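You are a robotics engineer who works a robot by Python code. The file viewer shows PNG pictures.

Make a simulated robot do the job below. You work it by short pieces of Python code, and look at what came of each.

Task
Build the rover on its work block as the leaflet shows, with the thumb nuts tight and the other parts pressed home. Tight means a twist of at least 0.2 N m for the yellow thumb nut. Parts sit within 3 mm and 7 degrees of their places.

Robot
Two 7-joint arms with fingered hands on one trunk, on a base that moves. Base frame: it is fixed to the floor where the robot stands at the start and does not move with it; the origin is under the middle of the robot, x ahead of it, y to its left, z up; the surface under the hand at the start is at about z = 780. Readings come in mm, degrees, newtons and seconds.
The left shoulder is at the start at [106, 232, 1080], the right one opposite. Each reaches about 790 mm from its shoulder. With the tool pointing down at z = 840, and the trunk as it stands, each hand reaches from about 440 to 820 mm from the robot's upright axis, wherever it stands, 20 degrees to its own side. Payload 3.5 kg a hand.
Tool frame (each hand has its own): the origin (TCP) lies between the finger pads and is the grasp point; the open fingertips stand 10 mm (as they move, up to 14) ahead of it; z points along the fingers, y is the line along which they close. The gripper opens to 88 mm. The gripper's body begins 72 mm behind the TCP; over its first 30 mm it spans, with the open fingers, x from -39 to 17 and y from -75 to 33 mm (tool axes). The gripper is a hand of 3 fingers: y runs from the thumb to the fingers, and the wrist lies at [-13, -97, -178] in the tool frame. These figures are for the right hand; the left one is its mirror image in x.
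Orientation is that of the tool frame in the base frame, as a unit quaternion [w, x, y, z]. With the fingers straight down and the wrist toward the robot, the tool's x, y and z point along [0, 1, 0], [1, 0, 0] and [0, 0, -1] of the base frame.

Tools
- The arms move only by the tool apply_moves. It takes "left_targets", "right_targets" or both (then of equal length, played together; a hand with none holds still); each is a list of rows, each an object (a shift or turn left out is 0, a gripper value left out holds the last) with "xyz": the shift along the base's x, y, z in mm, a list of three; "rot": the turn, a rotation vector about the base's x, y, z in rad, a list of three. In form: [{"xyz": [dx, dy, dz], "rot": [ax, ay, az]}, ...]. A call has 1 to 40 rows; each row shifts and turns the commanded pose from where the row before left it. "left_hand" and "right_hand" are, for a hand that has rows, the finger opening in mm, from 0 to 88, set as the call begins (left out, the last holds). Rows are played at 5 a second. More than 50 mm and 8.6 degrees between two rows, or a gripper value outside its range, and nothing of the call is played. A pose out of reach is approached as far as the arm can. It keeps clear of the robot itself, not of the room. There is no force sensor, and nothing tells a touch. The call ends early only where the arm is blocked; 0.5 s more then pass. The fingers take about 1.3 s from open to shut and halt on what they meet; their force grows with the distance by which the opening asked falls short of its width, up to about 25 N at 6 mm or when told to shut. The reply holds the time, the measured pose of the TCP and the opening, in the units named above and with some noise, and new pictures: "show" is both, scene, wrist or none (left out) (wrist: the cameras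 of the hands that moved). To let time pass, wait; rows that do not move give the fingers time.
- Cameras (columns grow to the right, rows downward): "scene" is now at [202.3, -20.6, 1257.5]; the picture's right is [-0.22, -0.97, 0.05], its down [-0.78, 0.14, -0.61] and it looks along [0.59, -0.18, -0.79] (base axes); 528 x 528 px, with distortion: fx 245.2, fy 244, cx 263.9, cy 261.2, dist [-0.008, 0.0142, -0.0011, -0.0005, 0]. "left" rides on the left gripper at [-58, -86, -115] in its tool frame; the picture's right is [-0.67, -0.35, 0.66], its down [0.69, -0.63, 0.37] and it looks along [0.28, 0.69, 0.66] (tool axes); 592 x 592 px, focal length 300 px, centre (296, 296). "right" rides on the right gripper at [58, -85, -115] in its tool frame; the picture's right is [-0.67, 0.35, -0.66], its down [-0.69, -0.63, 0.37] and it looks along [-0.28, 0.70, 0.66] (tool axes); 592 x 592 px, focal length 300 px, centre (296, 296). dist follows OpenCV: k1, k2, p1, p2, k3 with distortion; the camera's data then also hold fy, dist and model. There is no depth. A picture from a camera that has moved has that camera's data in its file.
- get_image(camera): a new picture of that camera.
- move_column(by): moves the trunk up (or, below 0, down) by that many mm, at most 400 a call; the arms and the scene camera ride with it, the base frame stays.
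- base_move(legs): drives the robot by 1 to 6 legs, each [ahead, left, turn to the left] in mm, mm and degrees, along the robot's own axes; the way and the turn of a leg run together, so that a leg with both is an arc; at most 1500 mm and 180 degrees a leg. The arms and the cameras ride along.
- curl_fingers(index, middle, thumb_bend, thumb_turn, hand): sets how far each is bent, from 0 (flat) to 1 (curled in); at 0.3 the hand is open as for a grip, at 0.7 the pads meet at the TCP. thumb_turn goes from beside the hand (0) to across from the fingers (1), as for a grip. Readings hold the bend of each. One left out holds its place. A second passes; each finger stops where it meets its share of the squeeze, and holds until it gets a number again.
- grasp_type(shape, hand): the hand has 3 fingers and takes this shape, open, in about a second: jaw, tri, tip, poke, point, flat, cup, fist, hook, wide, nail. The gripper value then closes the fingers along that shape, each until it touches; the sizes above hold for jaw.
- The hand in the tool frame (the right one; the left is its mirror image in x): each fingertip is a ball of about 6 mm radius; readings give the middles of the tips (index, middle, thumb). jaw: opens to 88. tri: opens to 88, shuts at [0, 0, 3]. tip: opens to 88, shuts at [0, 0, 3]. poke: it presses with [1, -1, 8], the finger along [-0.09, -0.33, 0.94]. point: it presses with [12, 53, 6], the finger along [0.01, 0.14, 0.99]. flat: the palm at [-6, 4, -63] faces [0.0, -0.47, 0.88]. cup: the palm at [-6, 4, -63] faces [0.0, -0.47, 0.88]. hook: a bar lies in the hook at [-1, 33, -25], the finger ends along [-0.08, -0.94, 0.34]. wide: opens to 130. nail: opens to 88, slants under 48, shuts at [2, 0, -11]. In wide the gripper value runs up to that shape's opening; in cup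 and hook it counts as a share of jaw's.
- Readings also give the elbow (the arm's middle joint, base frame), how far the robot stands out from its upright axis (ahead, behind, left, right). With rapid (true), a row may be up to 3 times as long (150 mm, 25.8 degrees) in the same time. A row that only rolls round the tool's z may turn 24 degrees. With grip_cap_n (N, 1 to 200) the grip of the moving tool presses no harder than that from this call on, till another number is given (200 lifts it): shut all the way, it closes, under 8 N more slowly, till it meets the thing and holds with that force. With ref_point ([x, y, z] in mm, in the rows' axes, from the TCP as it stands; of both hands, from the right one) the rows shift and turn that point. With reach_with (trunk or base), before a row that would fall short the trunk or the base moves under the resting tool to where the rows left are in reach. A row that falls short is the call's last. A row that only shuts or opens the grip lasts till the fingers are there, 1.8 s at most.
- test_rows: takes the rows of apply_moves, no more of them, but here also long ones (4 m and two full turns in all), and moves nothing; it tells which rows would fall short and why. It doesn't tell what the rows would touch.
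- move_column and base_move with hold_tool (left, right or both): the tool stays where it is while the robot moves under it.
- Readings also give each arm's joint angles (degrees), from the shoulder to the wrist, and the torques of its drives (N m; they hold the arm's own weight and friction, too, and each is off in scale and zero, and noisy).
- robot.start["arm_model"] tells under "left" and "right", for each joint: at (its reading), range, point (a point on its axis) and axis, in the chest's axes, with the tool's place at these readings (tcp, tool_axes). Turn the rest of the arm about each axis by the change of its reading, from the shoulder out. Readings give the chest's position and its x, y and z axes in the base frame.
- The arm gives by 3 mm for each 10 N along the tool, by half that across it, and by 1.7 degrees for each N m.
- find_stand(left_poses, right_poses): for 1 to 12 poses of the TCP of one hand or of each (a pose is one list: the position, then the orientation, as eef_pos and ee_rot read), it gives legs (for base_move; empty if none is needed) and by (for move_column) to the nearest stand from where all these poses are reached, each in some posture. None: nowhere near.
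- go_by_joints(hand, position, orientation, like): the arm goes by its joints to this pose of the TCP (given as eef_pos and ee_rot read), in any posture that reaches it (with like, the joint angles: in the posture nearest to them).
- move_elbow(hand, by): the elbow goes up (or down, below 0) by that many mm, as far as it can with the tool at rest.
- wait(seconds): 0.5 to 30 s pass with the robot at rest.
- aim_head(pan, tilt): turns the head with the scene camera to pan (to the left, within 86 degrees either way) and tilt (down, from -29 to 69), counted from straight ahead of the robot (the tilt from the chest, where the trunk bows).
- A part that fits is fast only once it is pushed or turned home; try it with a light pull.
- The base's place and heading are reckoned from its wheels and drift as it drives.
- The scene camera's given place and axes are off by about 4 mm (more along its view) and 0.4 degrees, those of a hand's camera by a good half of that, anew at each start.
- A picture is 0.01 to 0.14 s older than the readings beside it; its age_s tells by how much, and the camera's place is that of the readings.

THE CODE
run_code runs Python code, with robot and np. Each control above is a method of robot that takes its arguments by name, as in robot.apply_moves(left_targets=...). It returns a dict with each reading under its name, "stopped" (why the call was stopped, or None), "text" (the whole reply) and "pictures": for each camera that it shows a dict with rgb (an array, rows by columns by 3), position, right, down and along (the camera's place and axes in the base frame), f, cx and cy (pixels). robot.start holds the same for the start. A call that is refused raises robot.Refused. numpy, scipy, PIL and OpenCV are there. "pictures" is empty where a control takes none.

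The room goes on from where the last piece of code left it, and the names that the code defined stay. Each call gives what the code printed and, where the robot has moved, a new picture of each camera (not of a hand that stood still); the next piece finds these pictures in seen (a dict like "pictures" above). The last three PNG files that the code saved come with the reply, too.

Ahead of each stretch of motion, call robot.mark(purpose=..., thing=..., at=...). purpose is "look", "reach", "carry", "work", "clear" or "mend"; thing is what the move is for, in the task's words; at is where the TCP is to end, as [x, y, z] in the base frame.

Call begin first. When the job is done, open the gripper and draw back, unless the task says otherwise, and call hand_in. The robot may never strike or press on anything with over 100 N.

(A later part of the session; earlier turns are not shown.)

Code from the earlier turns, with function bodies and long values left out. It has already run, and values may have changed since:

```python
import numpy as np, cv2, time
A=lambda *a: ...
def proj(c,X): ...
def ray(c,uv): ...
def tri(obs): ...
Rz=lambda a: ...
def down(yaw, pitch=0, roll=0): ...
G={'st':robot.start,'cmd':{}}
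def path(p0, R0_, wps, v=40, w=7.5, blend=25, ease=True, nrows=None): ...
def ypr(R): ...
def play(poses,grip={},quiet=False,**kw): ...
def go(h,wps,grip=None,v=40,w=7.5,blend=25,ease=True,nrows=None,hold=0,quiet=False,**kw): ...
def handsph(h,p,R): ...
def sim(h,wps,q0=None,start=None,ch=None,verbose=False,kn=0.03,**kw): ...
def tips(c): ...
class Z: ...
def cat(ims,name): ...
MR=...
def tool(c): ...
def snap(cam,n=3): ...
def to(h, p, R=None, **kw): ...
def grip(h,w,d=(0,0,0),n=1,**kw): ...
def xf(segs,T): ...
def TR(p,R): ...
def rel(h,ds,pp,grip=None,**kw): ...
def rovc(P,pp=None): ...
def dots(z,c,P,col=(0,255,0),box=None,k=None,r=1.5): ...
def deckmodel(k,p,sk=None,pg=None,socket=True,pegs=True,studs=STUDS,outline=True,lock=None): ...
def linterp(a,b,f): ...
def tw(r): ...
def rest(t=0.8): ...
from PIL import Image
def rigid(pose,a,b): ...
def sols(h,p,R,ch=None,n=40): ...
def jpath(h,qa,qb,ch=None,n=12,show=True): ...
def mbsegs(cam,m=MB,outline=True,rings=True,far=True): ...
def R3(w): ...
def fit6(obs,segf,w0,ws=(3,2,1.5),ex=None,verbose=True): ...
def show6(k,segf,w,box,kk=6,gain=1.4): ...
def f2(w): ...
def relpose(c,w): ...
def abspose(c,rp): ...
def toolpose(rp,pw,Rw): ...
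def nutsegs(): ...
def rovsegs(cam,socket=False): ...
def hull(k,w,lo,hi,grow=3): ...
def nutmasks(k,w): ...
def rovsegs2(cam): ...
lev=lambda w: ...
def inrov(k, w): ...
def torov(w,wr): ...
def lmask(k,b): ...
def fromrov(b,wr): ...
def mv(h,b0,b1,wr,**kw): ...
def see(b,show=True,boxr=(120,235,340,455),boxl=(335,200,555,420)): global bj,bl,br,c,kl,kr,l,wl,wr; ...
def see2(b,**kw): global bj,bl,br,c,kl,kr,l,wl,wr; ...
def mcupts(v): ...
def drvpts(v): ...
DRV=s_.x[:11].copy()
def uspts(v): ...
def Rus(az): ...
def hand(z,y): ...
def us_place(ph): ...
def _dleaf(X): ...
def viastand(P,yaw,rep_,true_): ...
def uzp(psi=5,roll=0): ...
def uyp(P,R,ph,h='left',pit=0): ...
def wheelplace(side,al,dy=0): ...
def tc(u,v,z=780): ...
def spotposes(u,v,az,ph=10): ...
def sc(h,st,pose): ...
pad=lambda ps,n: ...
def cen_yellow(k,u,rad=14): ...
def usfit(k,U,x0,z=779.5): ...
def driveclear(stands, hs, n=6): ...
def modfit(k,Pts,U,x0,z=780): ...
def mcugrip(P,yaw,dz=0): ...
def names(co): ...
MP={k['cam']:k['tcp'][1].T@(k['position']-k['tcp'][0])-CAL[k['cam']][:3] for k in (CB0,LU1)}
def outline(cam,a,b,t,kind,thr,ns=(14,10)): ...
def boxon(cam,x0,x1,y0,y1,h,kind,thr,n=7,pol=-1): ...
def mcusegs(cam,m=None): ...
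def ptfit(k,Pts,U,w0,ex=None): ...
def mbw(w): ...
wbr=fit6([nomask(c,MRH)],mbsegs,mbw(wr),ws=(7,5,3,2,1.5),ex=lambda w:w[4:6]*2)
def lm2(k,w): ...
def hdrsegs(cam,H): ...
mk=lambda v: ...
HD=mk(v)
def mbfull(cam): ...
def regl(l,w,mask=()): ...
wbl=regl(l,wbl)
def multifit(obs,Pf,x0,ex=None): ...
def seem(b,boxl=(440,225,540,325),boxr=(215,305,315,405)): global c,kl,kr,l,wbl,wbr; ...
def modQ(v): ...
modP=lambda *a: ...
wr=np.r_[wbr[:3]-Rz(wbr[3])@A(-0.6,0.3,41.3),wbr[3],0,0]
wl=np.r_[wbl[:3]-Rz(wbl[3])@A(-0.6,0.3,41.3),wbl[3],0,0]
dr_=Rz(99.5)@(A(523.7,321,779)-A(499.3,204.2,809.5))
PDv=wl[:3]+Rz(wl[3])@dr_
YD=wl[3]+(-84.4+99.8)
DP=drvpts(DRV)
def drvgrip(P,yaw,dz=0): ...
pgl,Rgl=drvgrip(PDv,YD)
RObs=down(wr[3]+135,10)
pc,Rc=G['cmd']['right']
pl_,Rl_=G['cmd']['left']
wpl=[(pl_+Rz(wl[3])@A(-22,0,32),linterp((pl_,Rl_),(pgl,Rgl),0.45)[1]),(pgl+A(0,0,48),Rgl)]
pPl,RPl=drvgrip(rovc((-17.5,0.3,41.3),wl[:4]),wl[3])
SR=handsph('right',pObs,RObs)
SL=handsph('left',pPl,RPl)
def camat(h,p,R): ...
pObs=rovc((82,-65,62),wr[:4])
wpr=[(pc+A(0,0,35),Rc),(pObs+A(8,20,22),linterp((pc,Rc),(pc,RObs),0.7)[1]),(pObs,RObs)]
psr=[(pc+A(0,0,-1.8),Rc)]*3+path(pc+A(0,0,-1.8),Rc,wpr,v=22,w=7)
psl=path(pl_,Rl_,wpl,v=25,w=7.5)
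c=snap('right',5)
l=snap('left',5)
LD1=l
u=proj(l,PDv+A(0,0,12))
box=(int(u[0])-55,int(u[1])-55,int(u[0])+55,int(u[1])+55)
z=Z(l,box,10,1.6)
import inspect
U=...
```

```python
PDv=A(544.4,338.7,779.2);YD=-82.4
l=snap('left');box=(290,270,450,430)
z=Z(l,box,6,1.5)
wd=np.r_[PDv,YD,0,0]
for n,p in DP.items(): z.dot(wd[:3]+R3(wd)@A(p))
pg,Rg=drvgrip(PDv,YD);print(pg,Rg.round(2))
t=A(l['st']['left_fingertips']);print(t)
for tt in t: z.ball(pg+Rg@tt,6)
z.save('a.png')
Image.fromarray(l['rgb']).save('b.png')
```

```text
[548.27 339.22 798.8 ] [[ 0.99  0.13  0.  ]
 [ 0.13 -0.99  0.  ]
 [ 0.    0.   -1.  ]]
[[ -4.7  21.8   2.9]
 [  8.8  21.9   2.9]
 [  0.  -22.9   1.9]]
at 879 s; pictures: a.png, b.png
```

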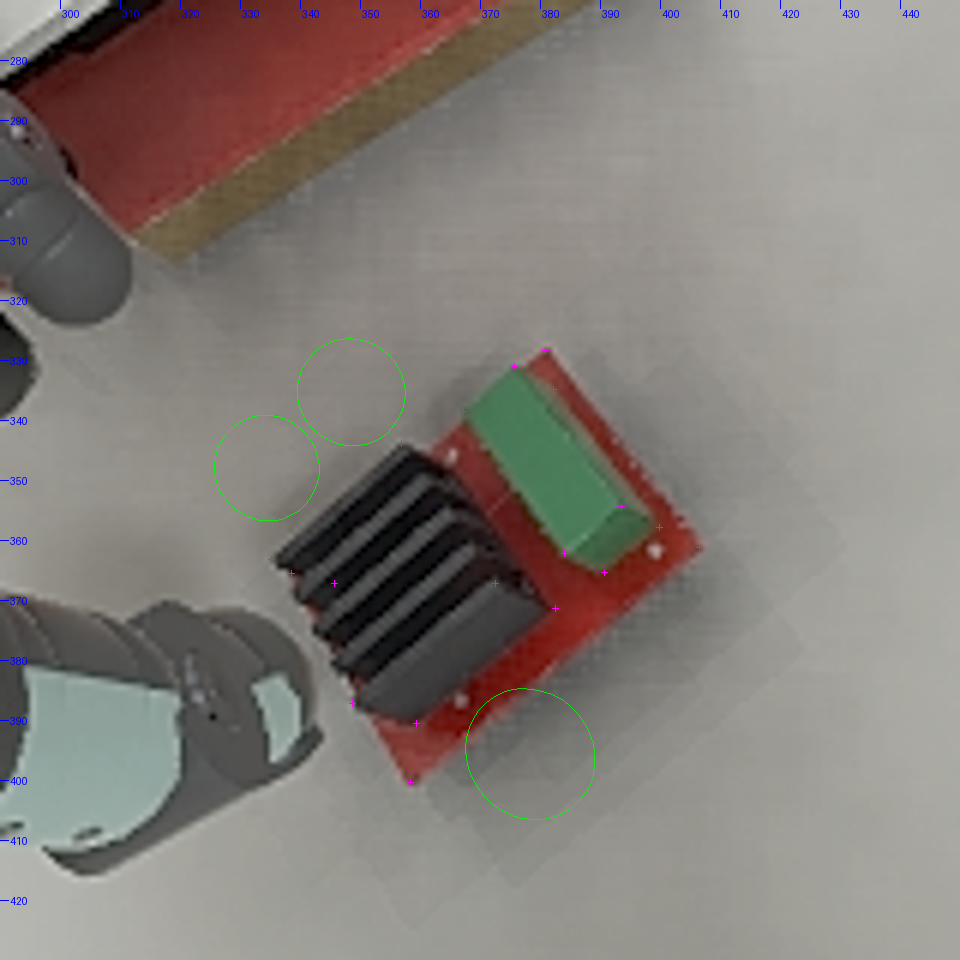

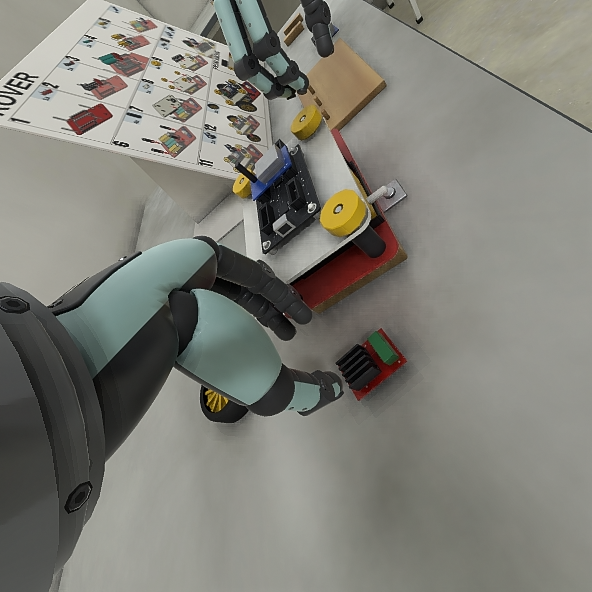

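```python
s=snap('scene');r_=snap('right')
pL,RL=tool(l)
print(torov(np.r_[pg,0,0,0],wl))
print(proj(s,pL),proj(r_,pL))
u=proj(s,pL).astype(int);box=(u[0]-70,u[1]-80,u[0]+90,u[1]+60)
z=Z(s,box,6,1.5)
for zz in(0,-20,-40,-60,-80):
    for yy in (-50,-40,-30,30,40,50,60): z.dot(pL+RL@A(0,yy,zz))
z.save('a.png')
u=proj(r_,pL).astype(int);box=(u[0]-80,u[1]-80,u[0]+80,u[1]+80)
z=Z(r_,box,6,1.5)
for zz in(0,-20,-40,-60,-80):
    for yy in (-50,-40,-30,30,40,50,60): z.dot(pL+RL@A(0,yy,zz))
z.save('b.png')
```

```text
[-118.38    7.27  -10.12   97.94    0.      0.  ]
[177.27 261.66] [257.33 160.08]
at 879 s; pictures: a.png, b.png
```

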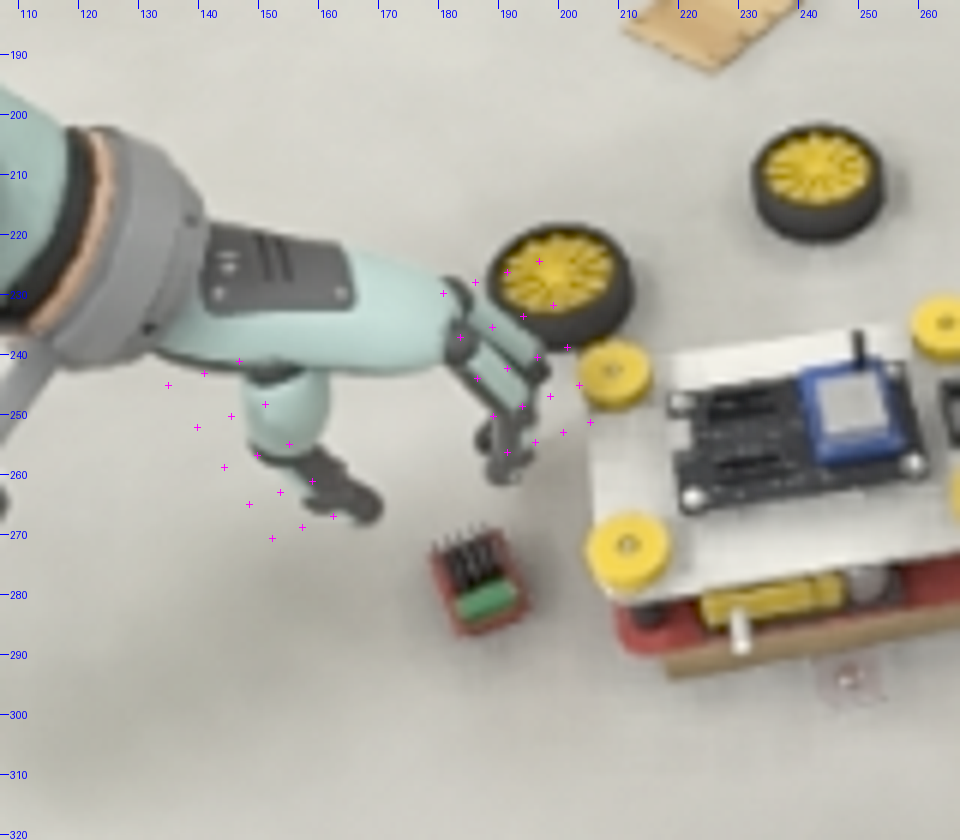

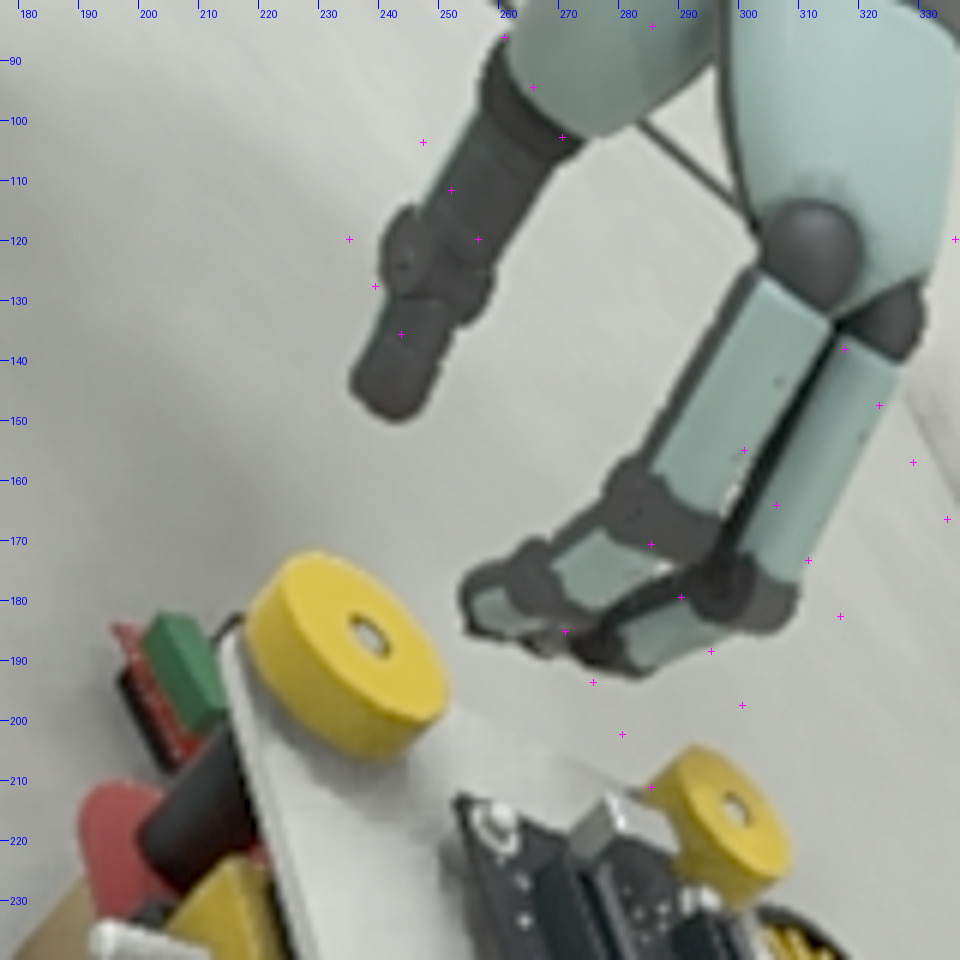

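```python
# knuckle (PIP) balls of both fingers: triangulate
for nm,us,ur in (('near PIP',(193.2,248.3),(284,165)),('far PIP',(195.8,242.5),(301,178))):
    X,e=tri([(s,us),(r_,ur)]);print(nm,RL.T@(X-pL),e)
box=(170,215,225,275);z=Z(s,box,16,1.6,ticks=5);z.save('a.png')
box=(170,220,330,350);z=Z(l,box,6,1.6);z.save('b.png')
print(l['st']['left_fingertips'],{k:v for k,v in l['st'].items() if 'bend' in k or 'finger' in k})
```

```text
near PIP [-11.09  36.01 -29.35] [2.2, 5.1]
far PIP [  3.2   46.27 -29.75] [1.0, 2.3]
[[-4.7, 21.8, 2.9], [8.8, 21.9, 2.9], [0.0, -22.9, 1.9]] {'left_bend': [0.56, 0.55, 0.54, 1.0], 'left_fingertips': [[-4.7, 21.8, 2.9], [8.8, 21.9, 2.9], [0.0, -22.9, 1.9]], 'right_bend': [0.56, 0.56, 0.56, 1.0], 'right_fingertips': [[5.1, 20.7, 2.8], [-9.6, 20.4, 3.1], [0.1, -23.0, 2.7]]}
at 879 s; pictures: a.png, b.png
```

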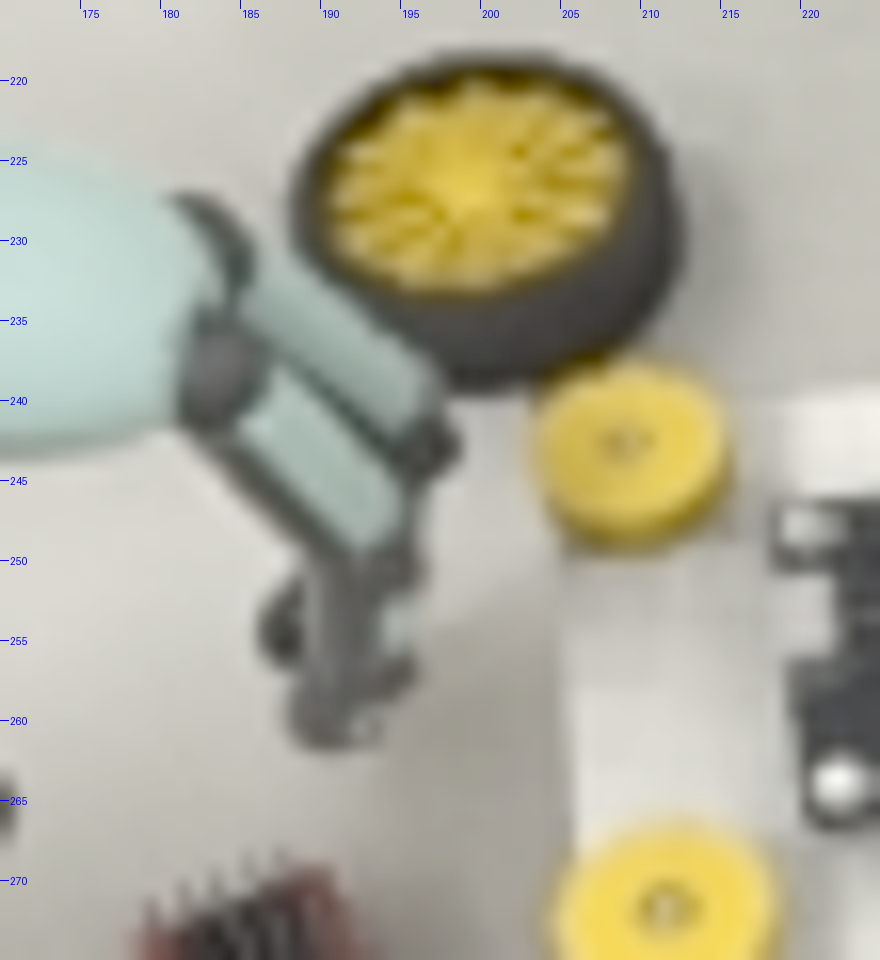

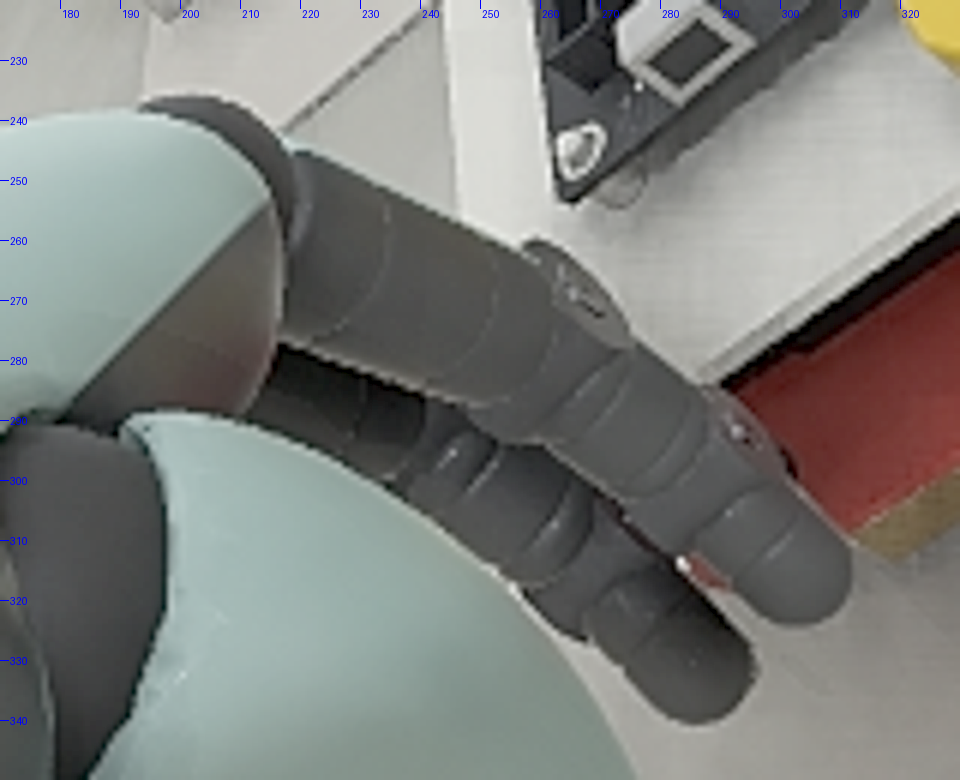

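```python
S=deckmodel({'position':A(-200,0,150),'_dcam':A(-200,0,150)},A(0,0,0,0),socket=False)
for s_ in S[:4]: print(s_[0][0].round(1),s_[0][-1].round(1))
tl=tips(l)
box=(225,100,335,210);z=Z(r_,box,9,1.6)
for t in tl: z.ball(t,6)
# left tool pose as seen in the right camera's version of the rover frame
T=lambda P:wr[:3]+R3(wr)@(R3(wl).T@(P-wl[:3]))
for t in tl: z.ball(T(t),6,(255,0,0,200))
z.save('a.png')
box=(150,215,225,275);z=Z(s,box,13,1.6,ticks=5)
for t in tl: z.ball(t,6)
for s_ in S[:4]: z.line(s_[0]@R3(wl).T+wl[:3],(255,0,0,200))
z.save('b.png')
```

```text
[ 71.6 -32.8  33.8] [71.6 32.8 33.8]
[-69.5 -32.8  30.8] [-69.5  32.8  30.8]
[-49.8  49.   33.8] [51.9 49.  33.8]
[-49.8 -49.   33.8] [ 51.9 -49.   33.8]
at 879 s; pictures: a.png, b.png
```

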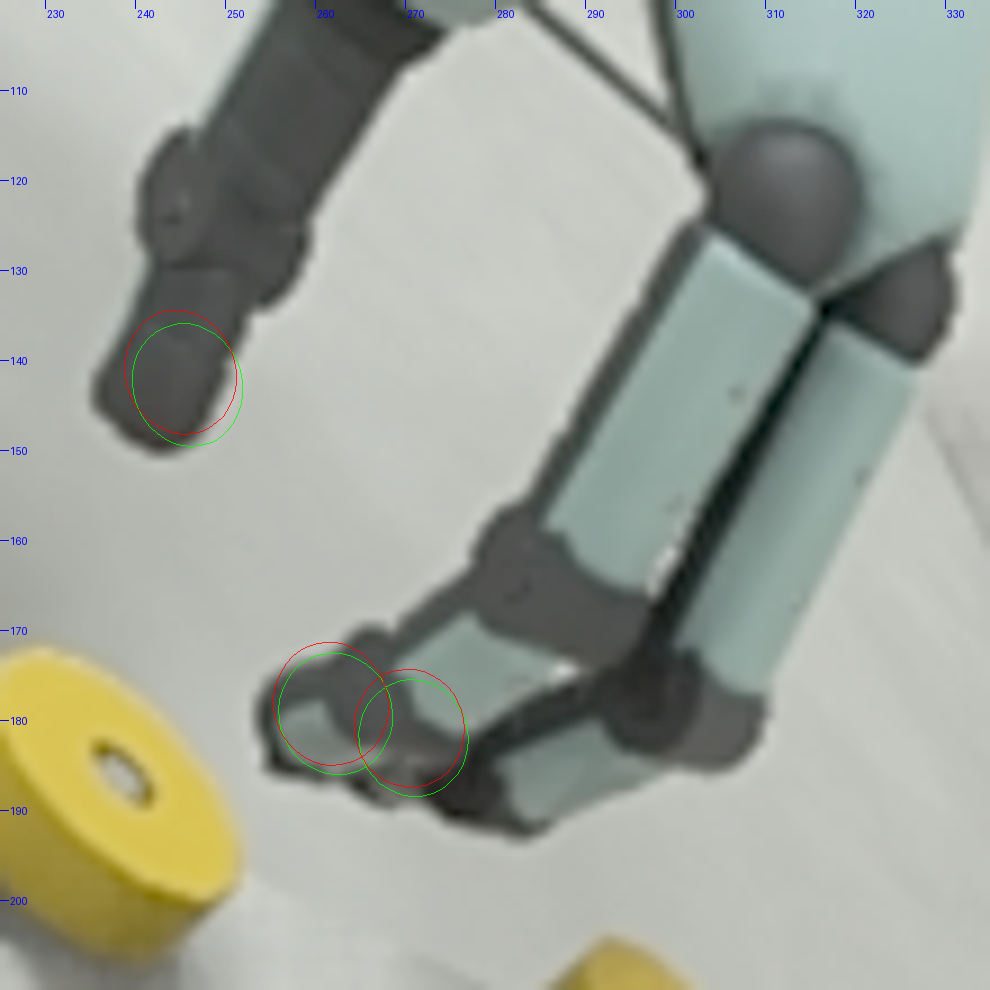

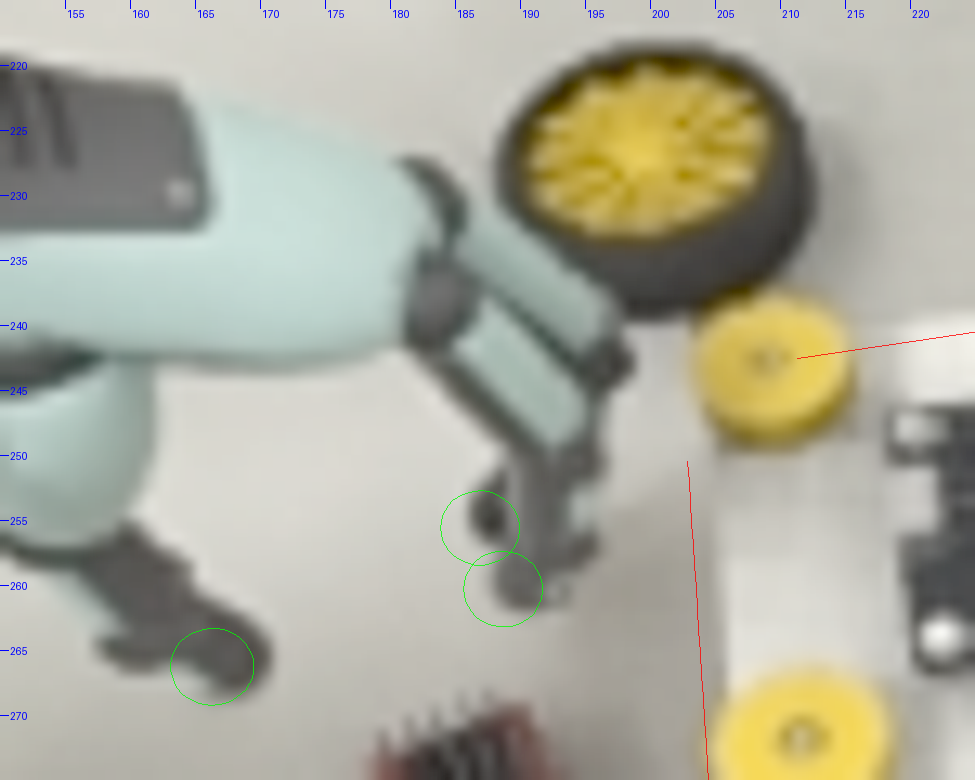

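```python
for nm,obs in (('idx PIP hub',[(l,(266,268.5)),(r_,(284.5,163))]),('idx DIP hub',[(l,(293,292)),(r_,(268,173.5))]),('mid PIP',[(s,(194.3,243.2)),(r_,(304.5,178))]),('idx MCP',[(s,(182,238.7)),(r_,(314.5,121))])):
    X,e=tri(obs);print(nm,(RL.T@(X-pL)).round(1),e)
# silhouette planes: outer extent of middle PIP at tool x = 2..10
for xx in (2,6,10):
    d=RL.T@ray(s,(198.6-1.7,243+.7));o=RL.T@(s['position']-pL);print(xx,(o+d*(xx-o[0])/d[0]).round(1))
for xx in (-8,-12,-16):
    d=RL.T@ray(s,(195.7-1.7,250.5+.7));o=RL.T@(s['position']-pL);print(xx,(o+d*(xx-o[0])/d[0]).round(1))
```

```text
idx PIP hub [-13.7  33.  -29.2] [1.7, 1.0]
idx DIP hub [-12.   27.3  -9.6] [1.4, 0.9]
mid PIP [  5.5  44.8 -29.8] [0.3, 0.7]
idx MCP [-11.5  25.2 -68.3] [0.7, 1.7]
2 [  2.   48.7 -29.1]
6 [  6.   48.9 -24.6]
10 [ 10.   49.2 -20.2]
-8 [ -8.   38.1 -22.2]
-12 [-12.   38.  -26.9]
-16 [-16.   37.9 -31.5]
at 879 s; pictures: none, as the robot has not moved
```

```python
Rg=down(YD,3)
pg=PDv+Rz(YD)@A(0,5.8,9.1+10.7)-Rg[:,0]*2.0
robot.mark(purpose='reach',thing='red motor driver',at=[float(v) for v in pg])
r=to('left',pg+Rz(YD)@A(-4,0,13),Rg,v=14)
l=snap('left');LD2=l;r_=snap('right');s=snap('scene')
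box=(270,270,430,430);z=Z(l,box,6,1.5);wd=np.r_[PDv,YD,0,0]
for n,p in DP.items(): z.dot(wd[:3]+R3(wd)@A(p))
z.save('a.png')
cat([Z(s,(160,225,230,295),8,1.5).im,Z(r_,(190,130,330,270),4,1.5).im],'b.png')
```

```text
t=880.2 left p=[548.1 343.6 811.5] ypr=[-82.3   2.8  -0.1] err=[-0.7  1.3  0.6] rerr=[ 0.   0.1 -0.1] w=33.7 q=[66, 76, -61, 116, 102, -48, -1] stop=None
at 880 s; pictures: scene, left, a.png, b.png
```

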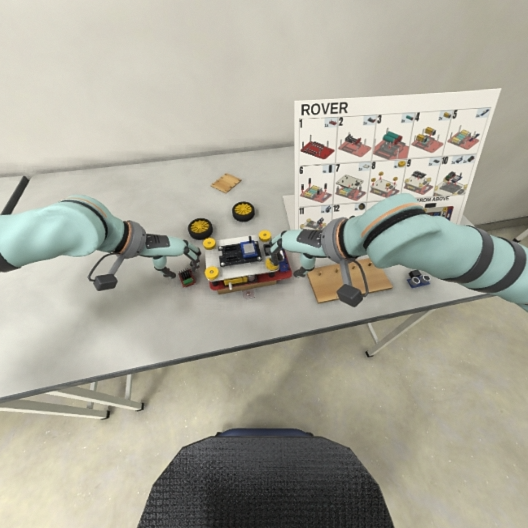

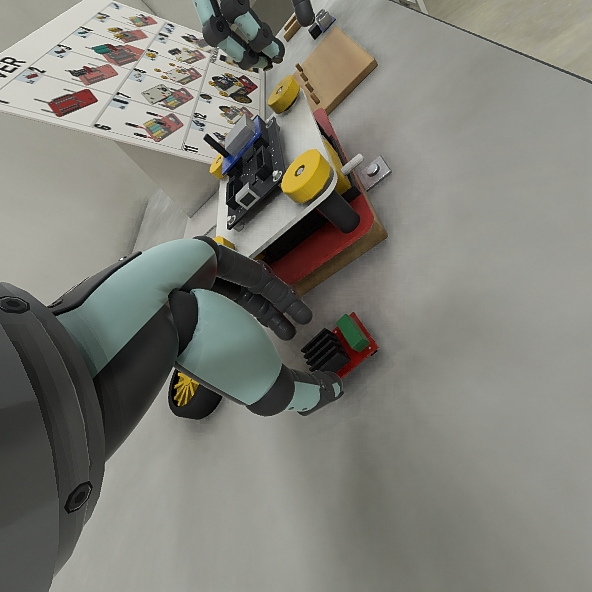

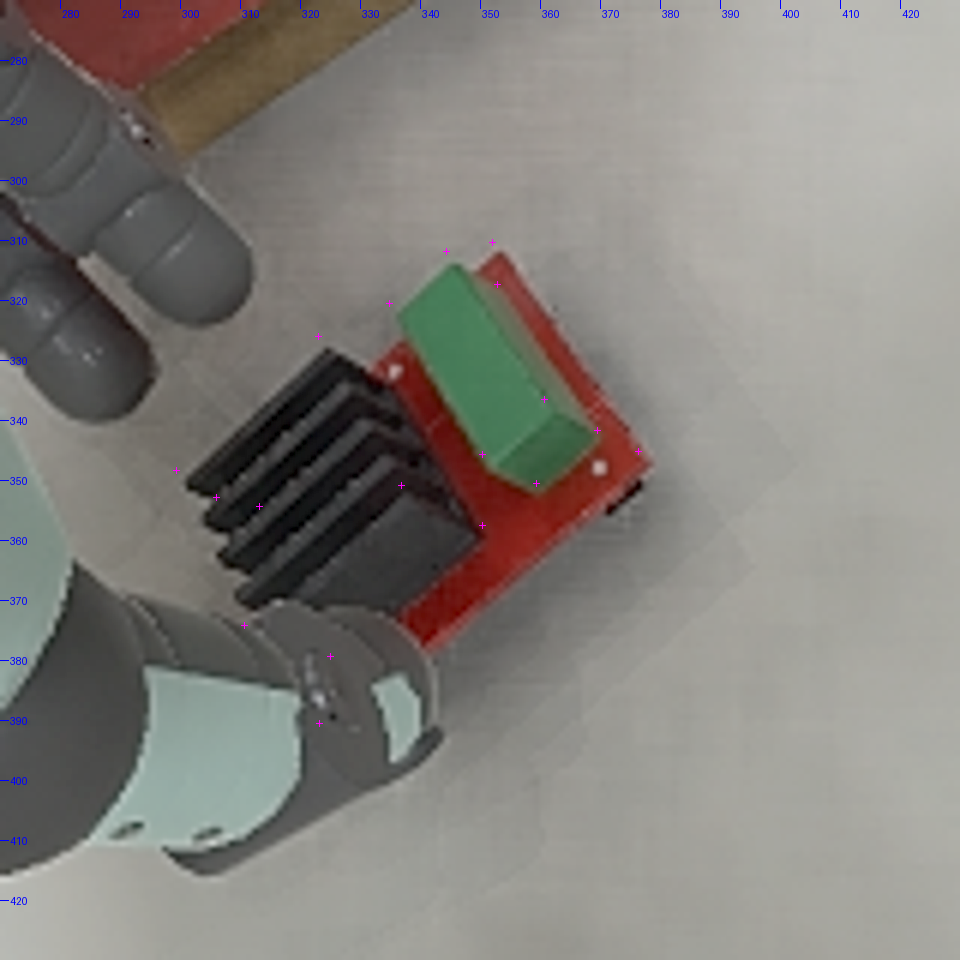

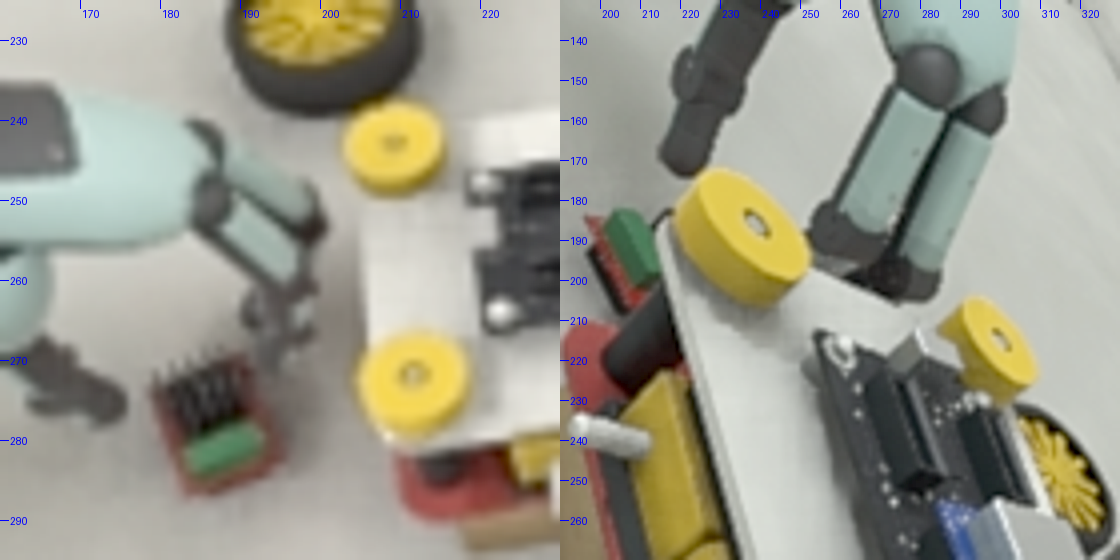

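```python
U2={'bnf':(353.5,311.7),'bnr':(378.5,347.2),'hnf':(324.7,327.8),'hff':(300.7,350.5),'gnf':(346,313.5),'gff':(336,322.7),'gnr':(362,338.3),'gfr':(351.7,348),'gfr0':(359.7,352.3),'gnr0':(370,343),'hnr0':(350.5,359.5),'hnr':(338,353)}
x=ptfit(LD2,DP,U2,np.r_[PDv,YD,0,0],ex=lambda w:w[4:6]*3)
x2=multifit([(LD1,U),(LD2,U2)],lambda x:DP,np.r_[PDv,YD,0,0],ex=lambda w:w[4:6]*3)
print(tool(LD2)[0])
for xx in (x,x2):
    t=tips(LD2);print(((t-xx[:3])@R3(xx)).round(1))
```

```text
ptfit [544.65 339.37 778.22 -82.52   0.01   0.  ] 1.04
multifit [545.49 337.71 776.28 -82.85  -0.03   0.05] rms 0.65 max 1.6
[548.08 343.58 811.51]
[[ 18.2  -0.7  31.5]
 [ 18.2  12.8  31.5]
 [-26.5   3.9  30.3]]
[[ 16.5  -1.2  33.4]
 [ 16.4  12.3  33.4]
 [-28.3   3.1  32.2]]
at 880 s; pictures: none, as the robot has not moved
```

```python
wd=x.copy();PDv=wd[:3].copy();YD=wd[3]
ppd=np.r_[0,0,0,YD]
r=rel('left',[(1.5,0,-5),(3,0,-10.5),(4,0,-14.2)],ppd)
l=snap('left');print(((tips(l)-wd[:3])@R3(wd)).round(1))
r=grip('left',13,grip_cap_n=10)
l=snap('left');LD3=l;print(((tips(l)-wd[:3])@R3(wd)).round(1))
box=(250,260,410,420);z=Z(l,box,6,1.5)
for n,p in DP.items(): z.dot(wd[:3]+R3(wd)@A(p))
z.save('a.png')
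```

```text
t=881.3 left p=[548.8 339.5 798.7] ypr=[-82.2   2.8  -0.2] err=[-0.6  1.1  2. ] rerr=[-0.   0.1  0. ] w=33.7 q=[65, 75, -62, 114, 100, -47, -1] stop=None
[[ 22.4  -0.5  18.7]
 [ 22.4  13.   18.7]
 [-22.3   4.   17.5]]
t=882.6 left p=[549.2 338.5 798.4] ypr=[-82.3   2.8  -0. ] err=[-0.1  0.1  1.7] rerr=[ 0.  -0.  -0.1] w=18.4 q=[65, 75, -62, 114, 100, -47, -1] stop=None
tips [[-5.4, 13.5, 2.9], [8.7, 15.4, 3.1], [-0.2, -14.6, 1.6]]
[[ 15.1  -0.9  18. ]
 [ 17.   13.2  17.8]
 [-13.    4.2  17.9]]
at 883 s; pictures: scene, left, a.png
```

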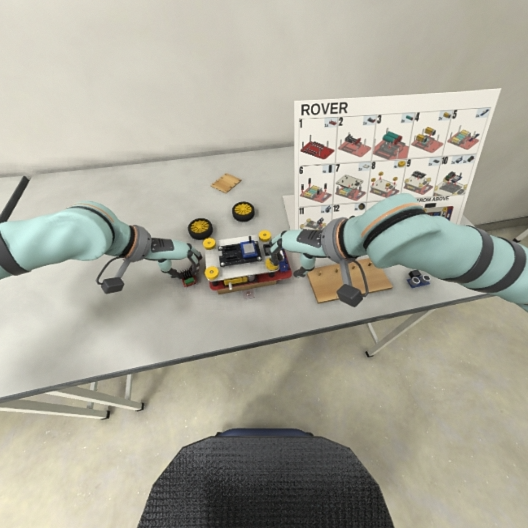

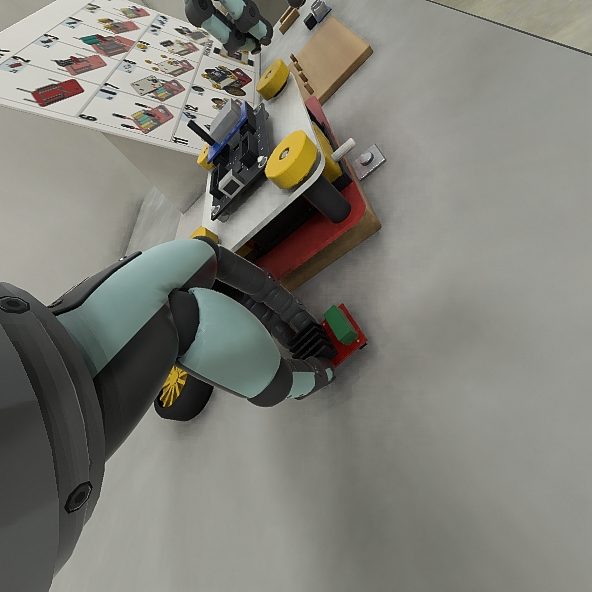

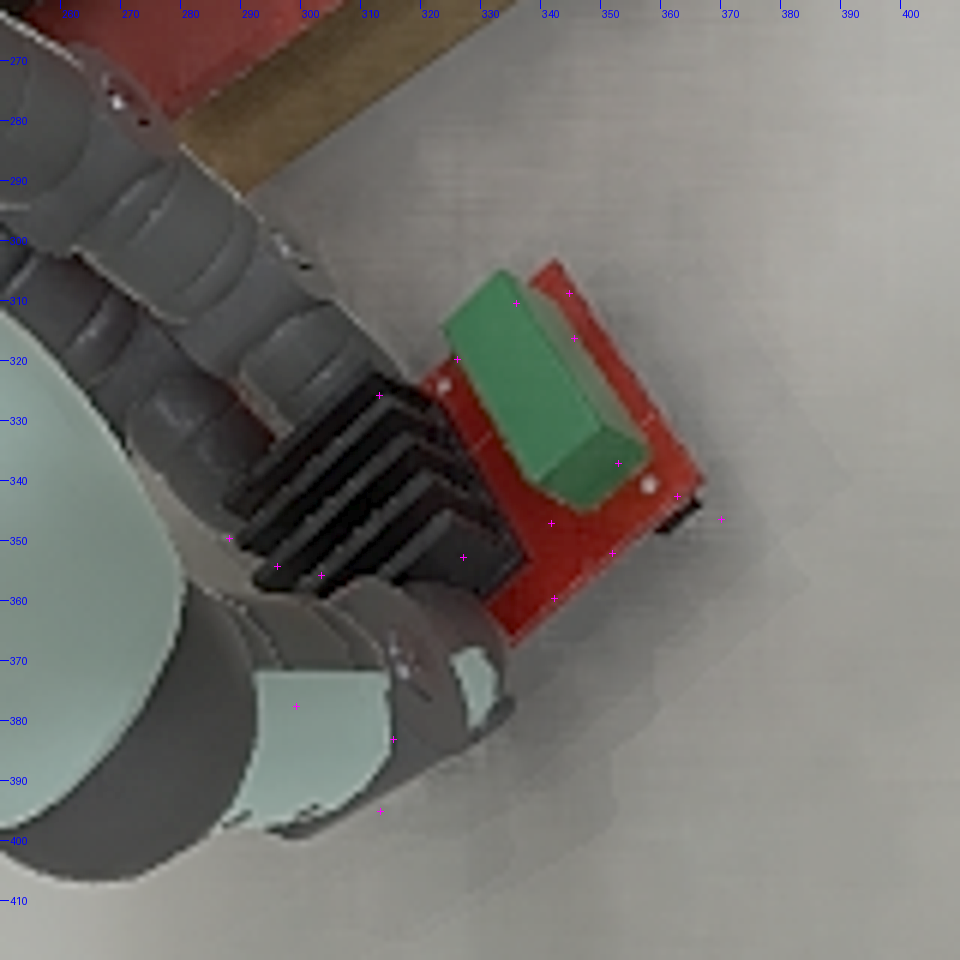

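```python
U3={'bnf':(342.5,303),'bnr':(367.7,339.8),'hnf':(313,321.3),'hff':(287,344.5),'gnf':(333.7,304.7),'gff':(323.7,314.5),'gnr':(350,329.7),'gfr':(339,340),'gfr0':(347.5,345.3),'gnr0':(358.5,335.5),'hnr0':(338.3,353),'hnr':(325.5,345.5)}
w3=ptfit(LD3,DP,U3,wd,ex=lambda w:w[4:6]*0.1)
print(((tips(LD3)-w3[:3])@R3(w3)).round(1))
w3=ptfit(LD3,DP,U3,wd,ex=lambda w:w[4:6]*3)
print(((tips(LD3)-w3[:3])@R3(w3)).round(1))
wl2=regl(LD3,wbl);print(wbl)
```

```text
ptfit [545.44 334.32 776.89 -81.9    0.19   0.37] 1.63
[[ 10.   -1.   19.3]
 [ 12.   13.   19.1]
 [-18.1   4.4  19.1]]
ptfit [545.37 334.22 776.81 -82.05   0.01   0.02] 1.63
[[  9.9  -1.   19.4]
 [ 11.9  13.   19.3]
 [-18.2   4.3  19.3]]
fit [524.95 222.08 850.36 -98.34   0.24   0.11] n 93 / 192 med 0.26 sd [0.14 0.51 0.15 0.16 0.09 0.09]
[525.09 223.53 850.22 -97.94   0.27   0.04]
at 883 s; pictures: none, as the robot has not moved
```

```python
def exg(w,k=LD3):
    t=(tips(k)-w[:3])@R3(w);return np.r_[w[4:6]*1,((t[0,0]+t[1,0])/2+t[2,0])/2*3]
w3=ptfit(LD3,DP,U3,wd,ex=exg);print(((tips(LD3)-w3[:3])@R3(w3)).round(1))
rpD=relpose(LD3,w3)
wb=np.r_[(wbl[:3]+wl2[:3])/2,-98.0,0.2,0.05]
pH,RH=toolpose(rpD,*fromrov((-16.9,0,13,0,0,0),wb))
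p0,R0_=G['cmd']['left']
wps=[(p0+Rz(YD)@A(-2,0,22),R0_),(A(p0[0],p0[1]+1,pH[2]+14),R0_),(pH+A(0,0,14),RH),(pH,RH)]
print(pH,ypr(RH))
q=sim('left',wps,v=28,blend=12)
robot.mark(purpose='carry',thing='red motor driver',at=[float(v) for v in pH-A(0,0,12)])
r=go('left',wps,v=28,blend=12,grip_cap_n=10)
l=snap('left');r_=snap('right');LD4,RD4=l,r_
Z(l,(230,230,410,410),5,1.5).save('a.png');Z(r_,(230,160,350,280),8,1.7).save('b.png')
```

```text
ptfit [543.5  337.5  780.73 -81.54   0.89   0.02] 2.4
[[ 13.2   0.2  15.7]
 [ 15.3  14.3  15.6]
 [-14.8   5.8  15.1]]
[533.14 239.   881.03] [-98.76   3.5    0.02]
sim left rows 10 ok True clear leaf/wall/table [160. 433.  73.] jointmargin 27 q [ 78.  58. -56. 104. 116. -68.  -3.] elbow [ 485.  619. 1026.]
t=885.8 left p=[534.8 239.5 881.5] ypr=[-98.9   3.5  -0.1] err=[1.7 0.5 0.5] rerr=[ 0.   0.2 -0.1] w=17.3 q=[82, 60, -60, 105, 118, -64, -6] stop=None
at 886 s; pictures: scene, left, a.png, b.png
```

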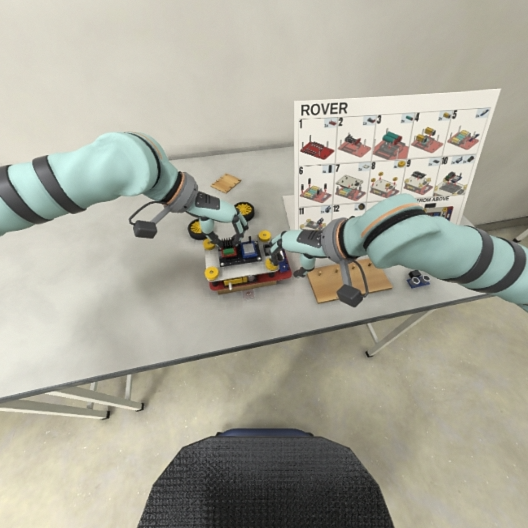

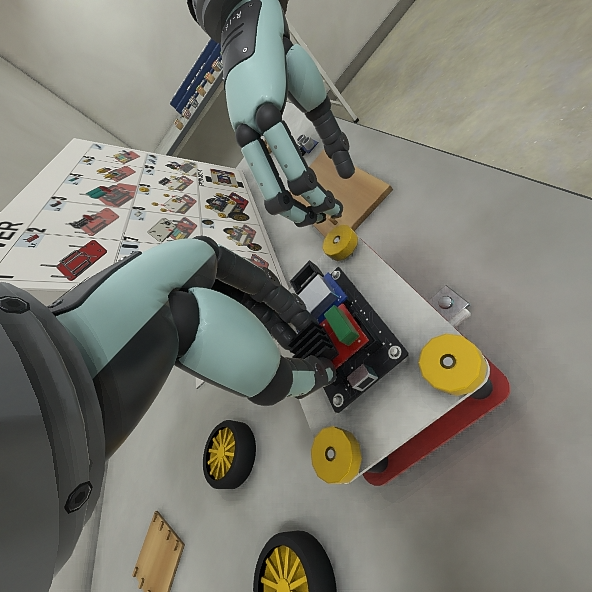

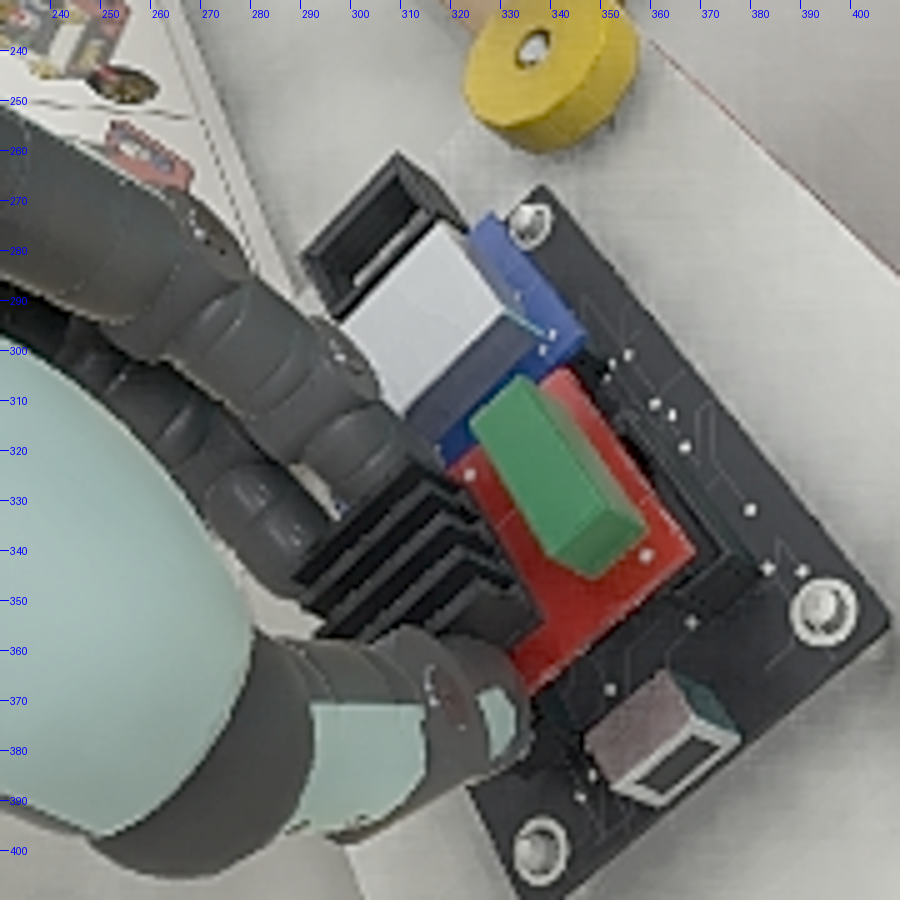

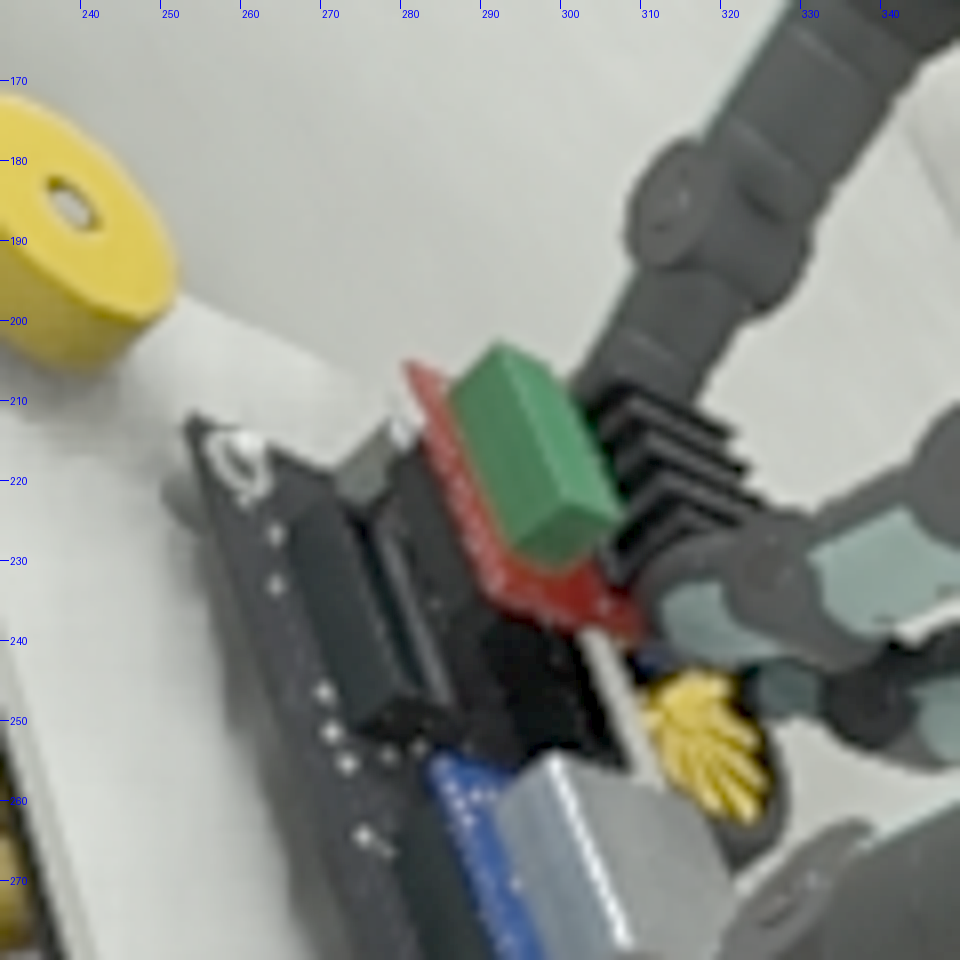

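```python
def mk(k,w,wdrv):
    return [hull(k,wdrv,(-14,-20,0),(14,20,22),2.5),hull(k,w,(3,-20,0),(34,20,19),2)]
wdl=abspose(LD4,rpD)
mL=mk(LD4,wbl,wdl)+[[(150,200),(300,280),(335,360),(335,385),(280,420),(150,420)]]
wbl4=regl(LD4,wbl,mL)
mR=mk(RD4,wbr,wdl)+[[(300,200),(400,150),(400,300),(305,300)]]
wbr4=regl(RD4,wbr,mR)
def sh(k,w,box,kk):
    z=Z(k,box,kk,1.8);cm=R3(w).T@(k['position']-w[:3])
    for s_ in xf(mbsegs(cm)+hdrsegs(cm,HD),TR(w[:3],R3(w))): dots(z,k,s_[0],(255,0,0),box=box[:2],k=kk,r=1)
    return z
sh(LD4,wbl4,(290,255,415,420),6).save('a.png');sh(RD4,wbr4,(240,195,340,325),8).save('b.png')
```

```text
fit [524.86 224.57 852.42 -98.17   0.03   0.01] n 30 / 192 med 0.08 sd [0.06 0.22 0.28 0.11 0.14 0.14]
fit [533.25 229.13 844.   -95.1    0.    -0.  ] n 38 / 192 med 0.27 sd [0.73 0.43 0.45 0.36 0.15 0.15]
at 886 s; pictures: a.png, b.png
```

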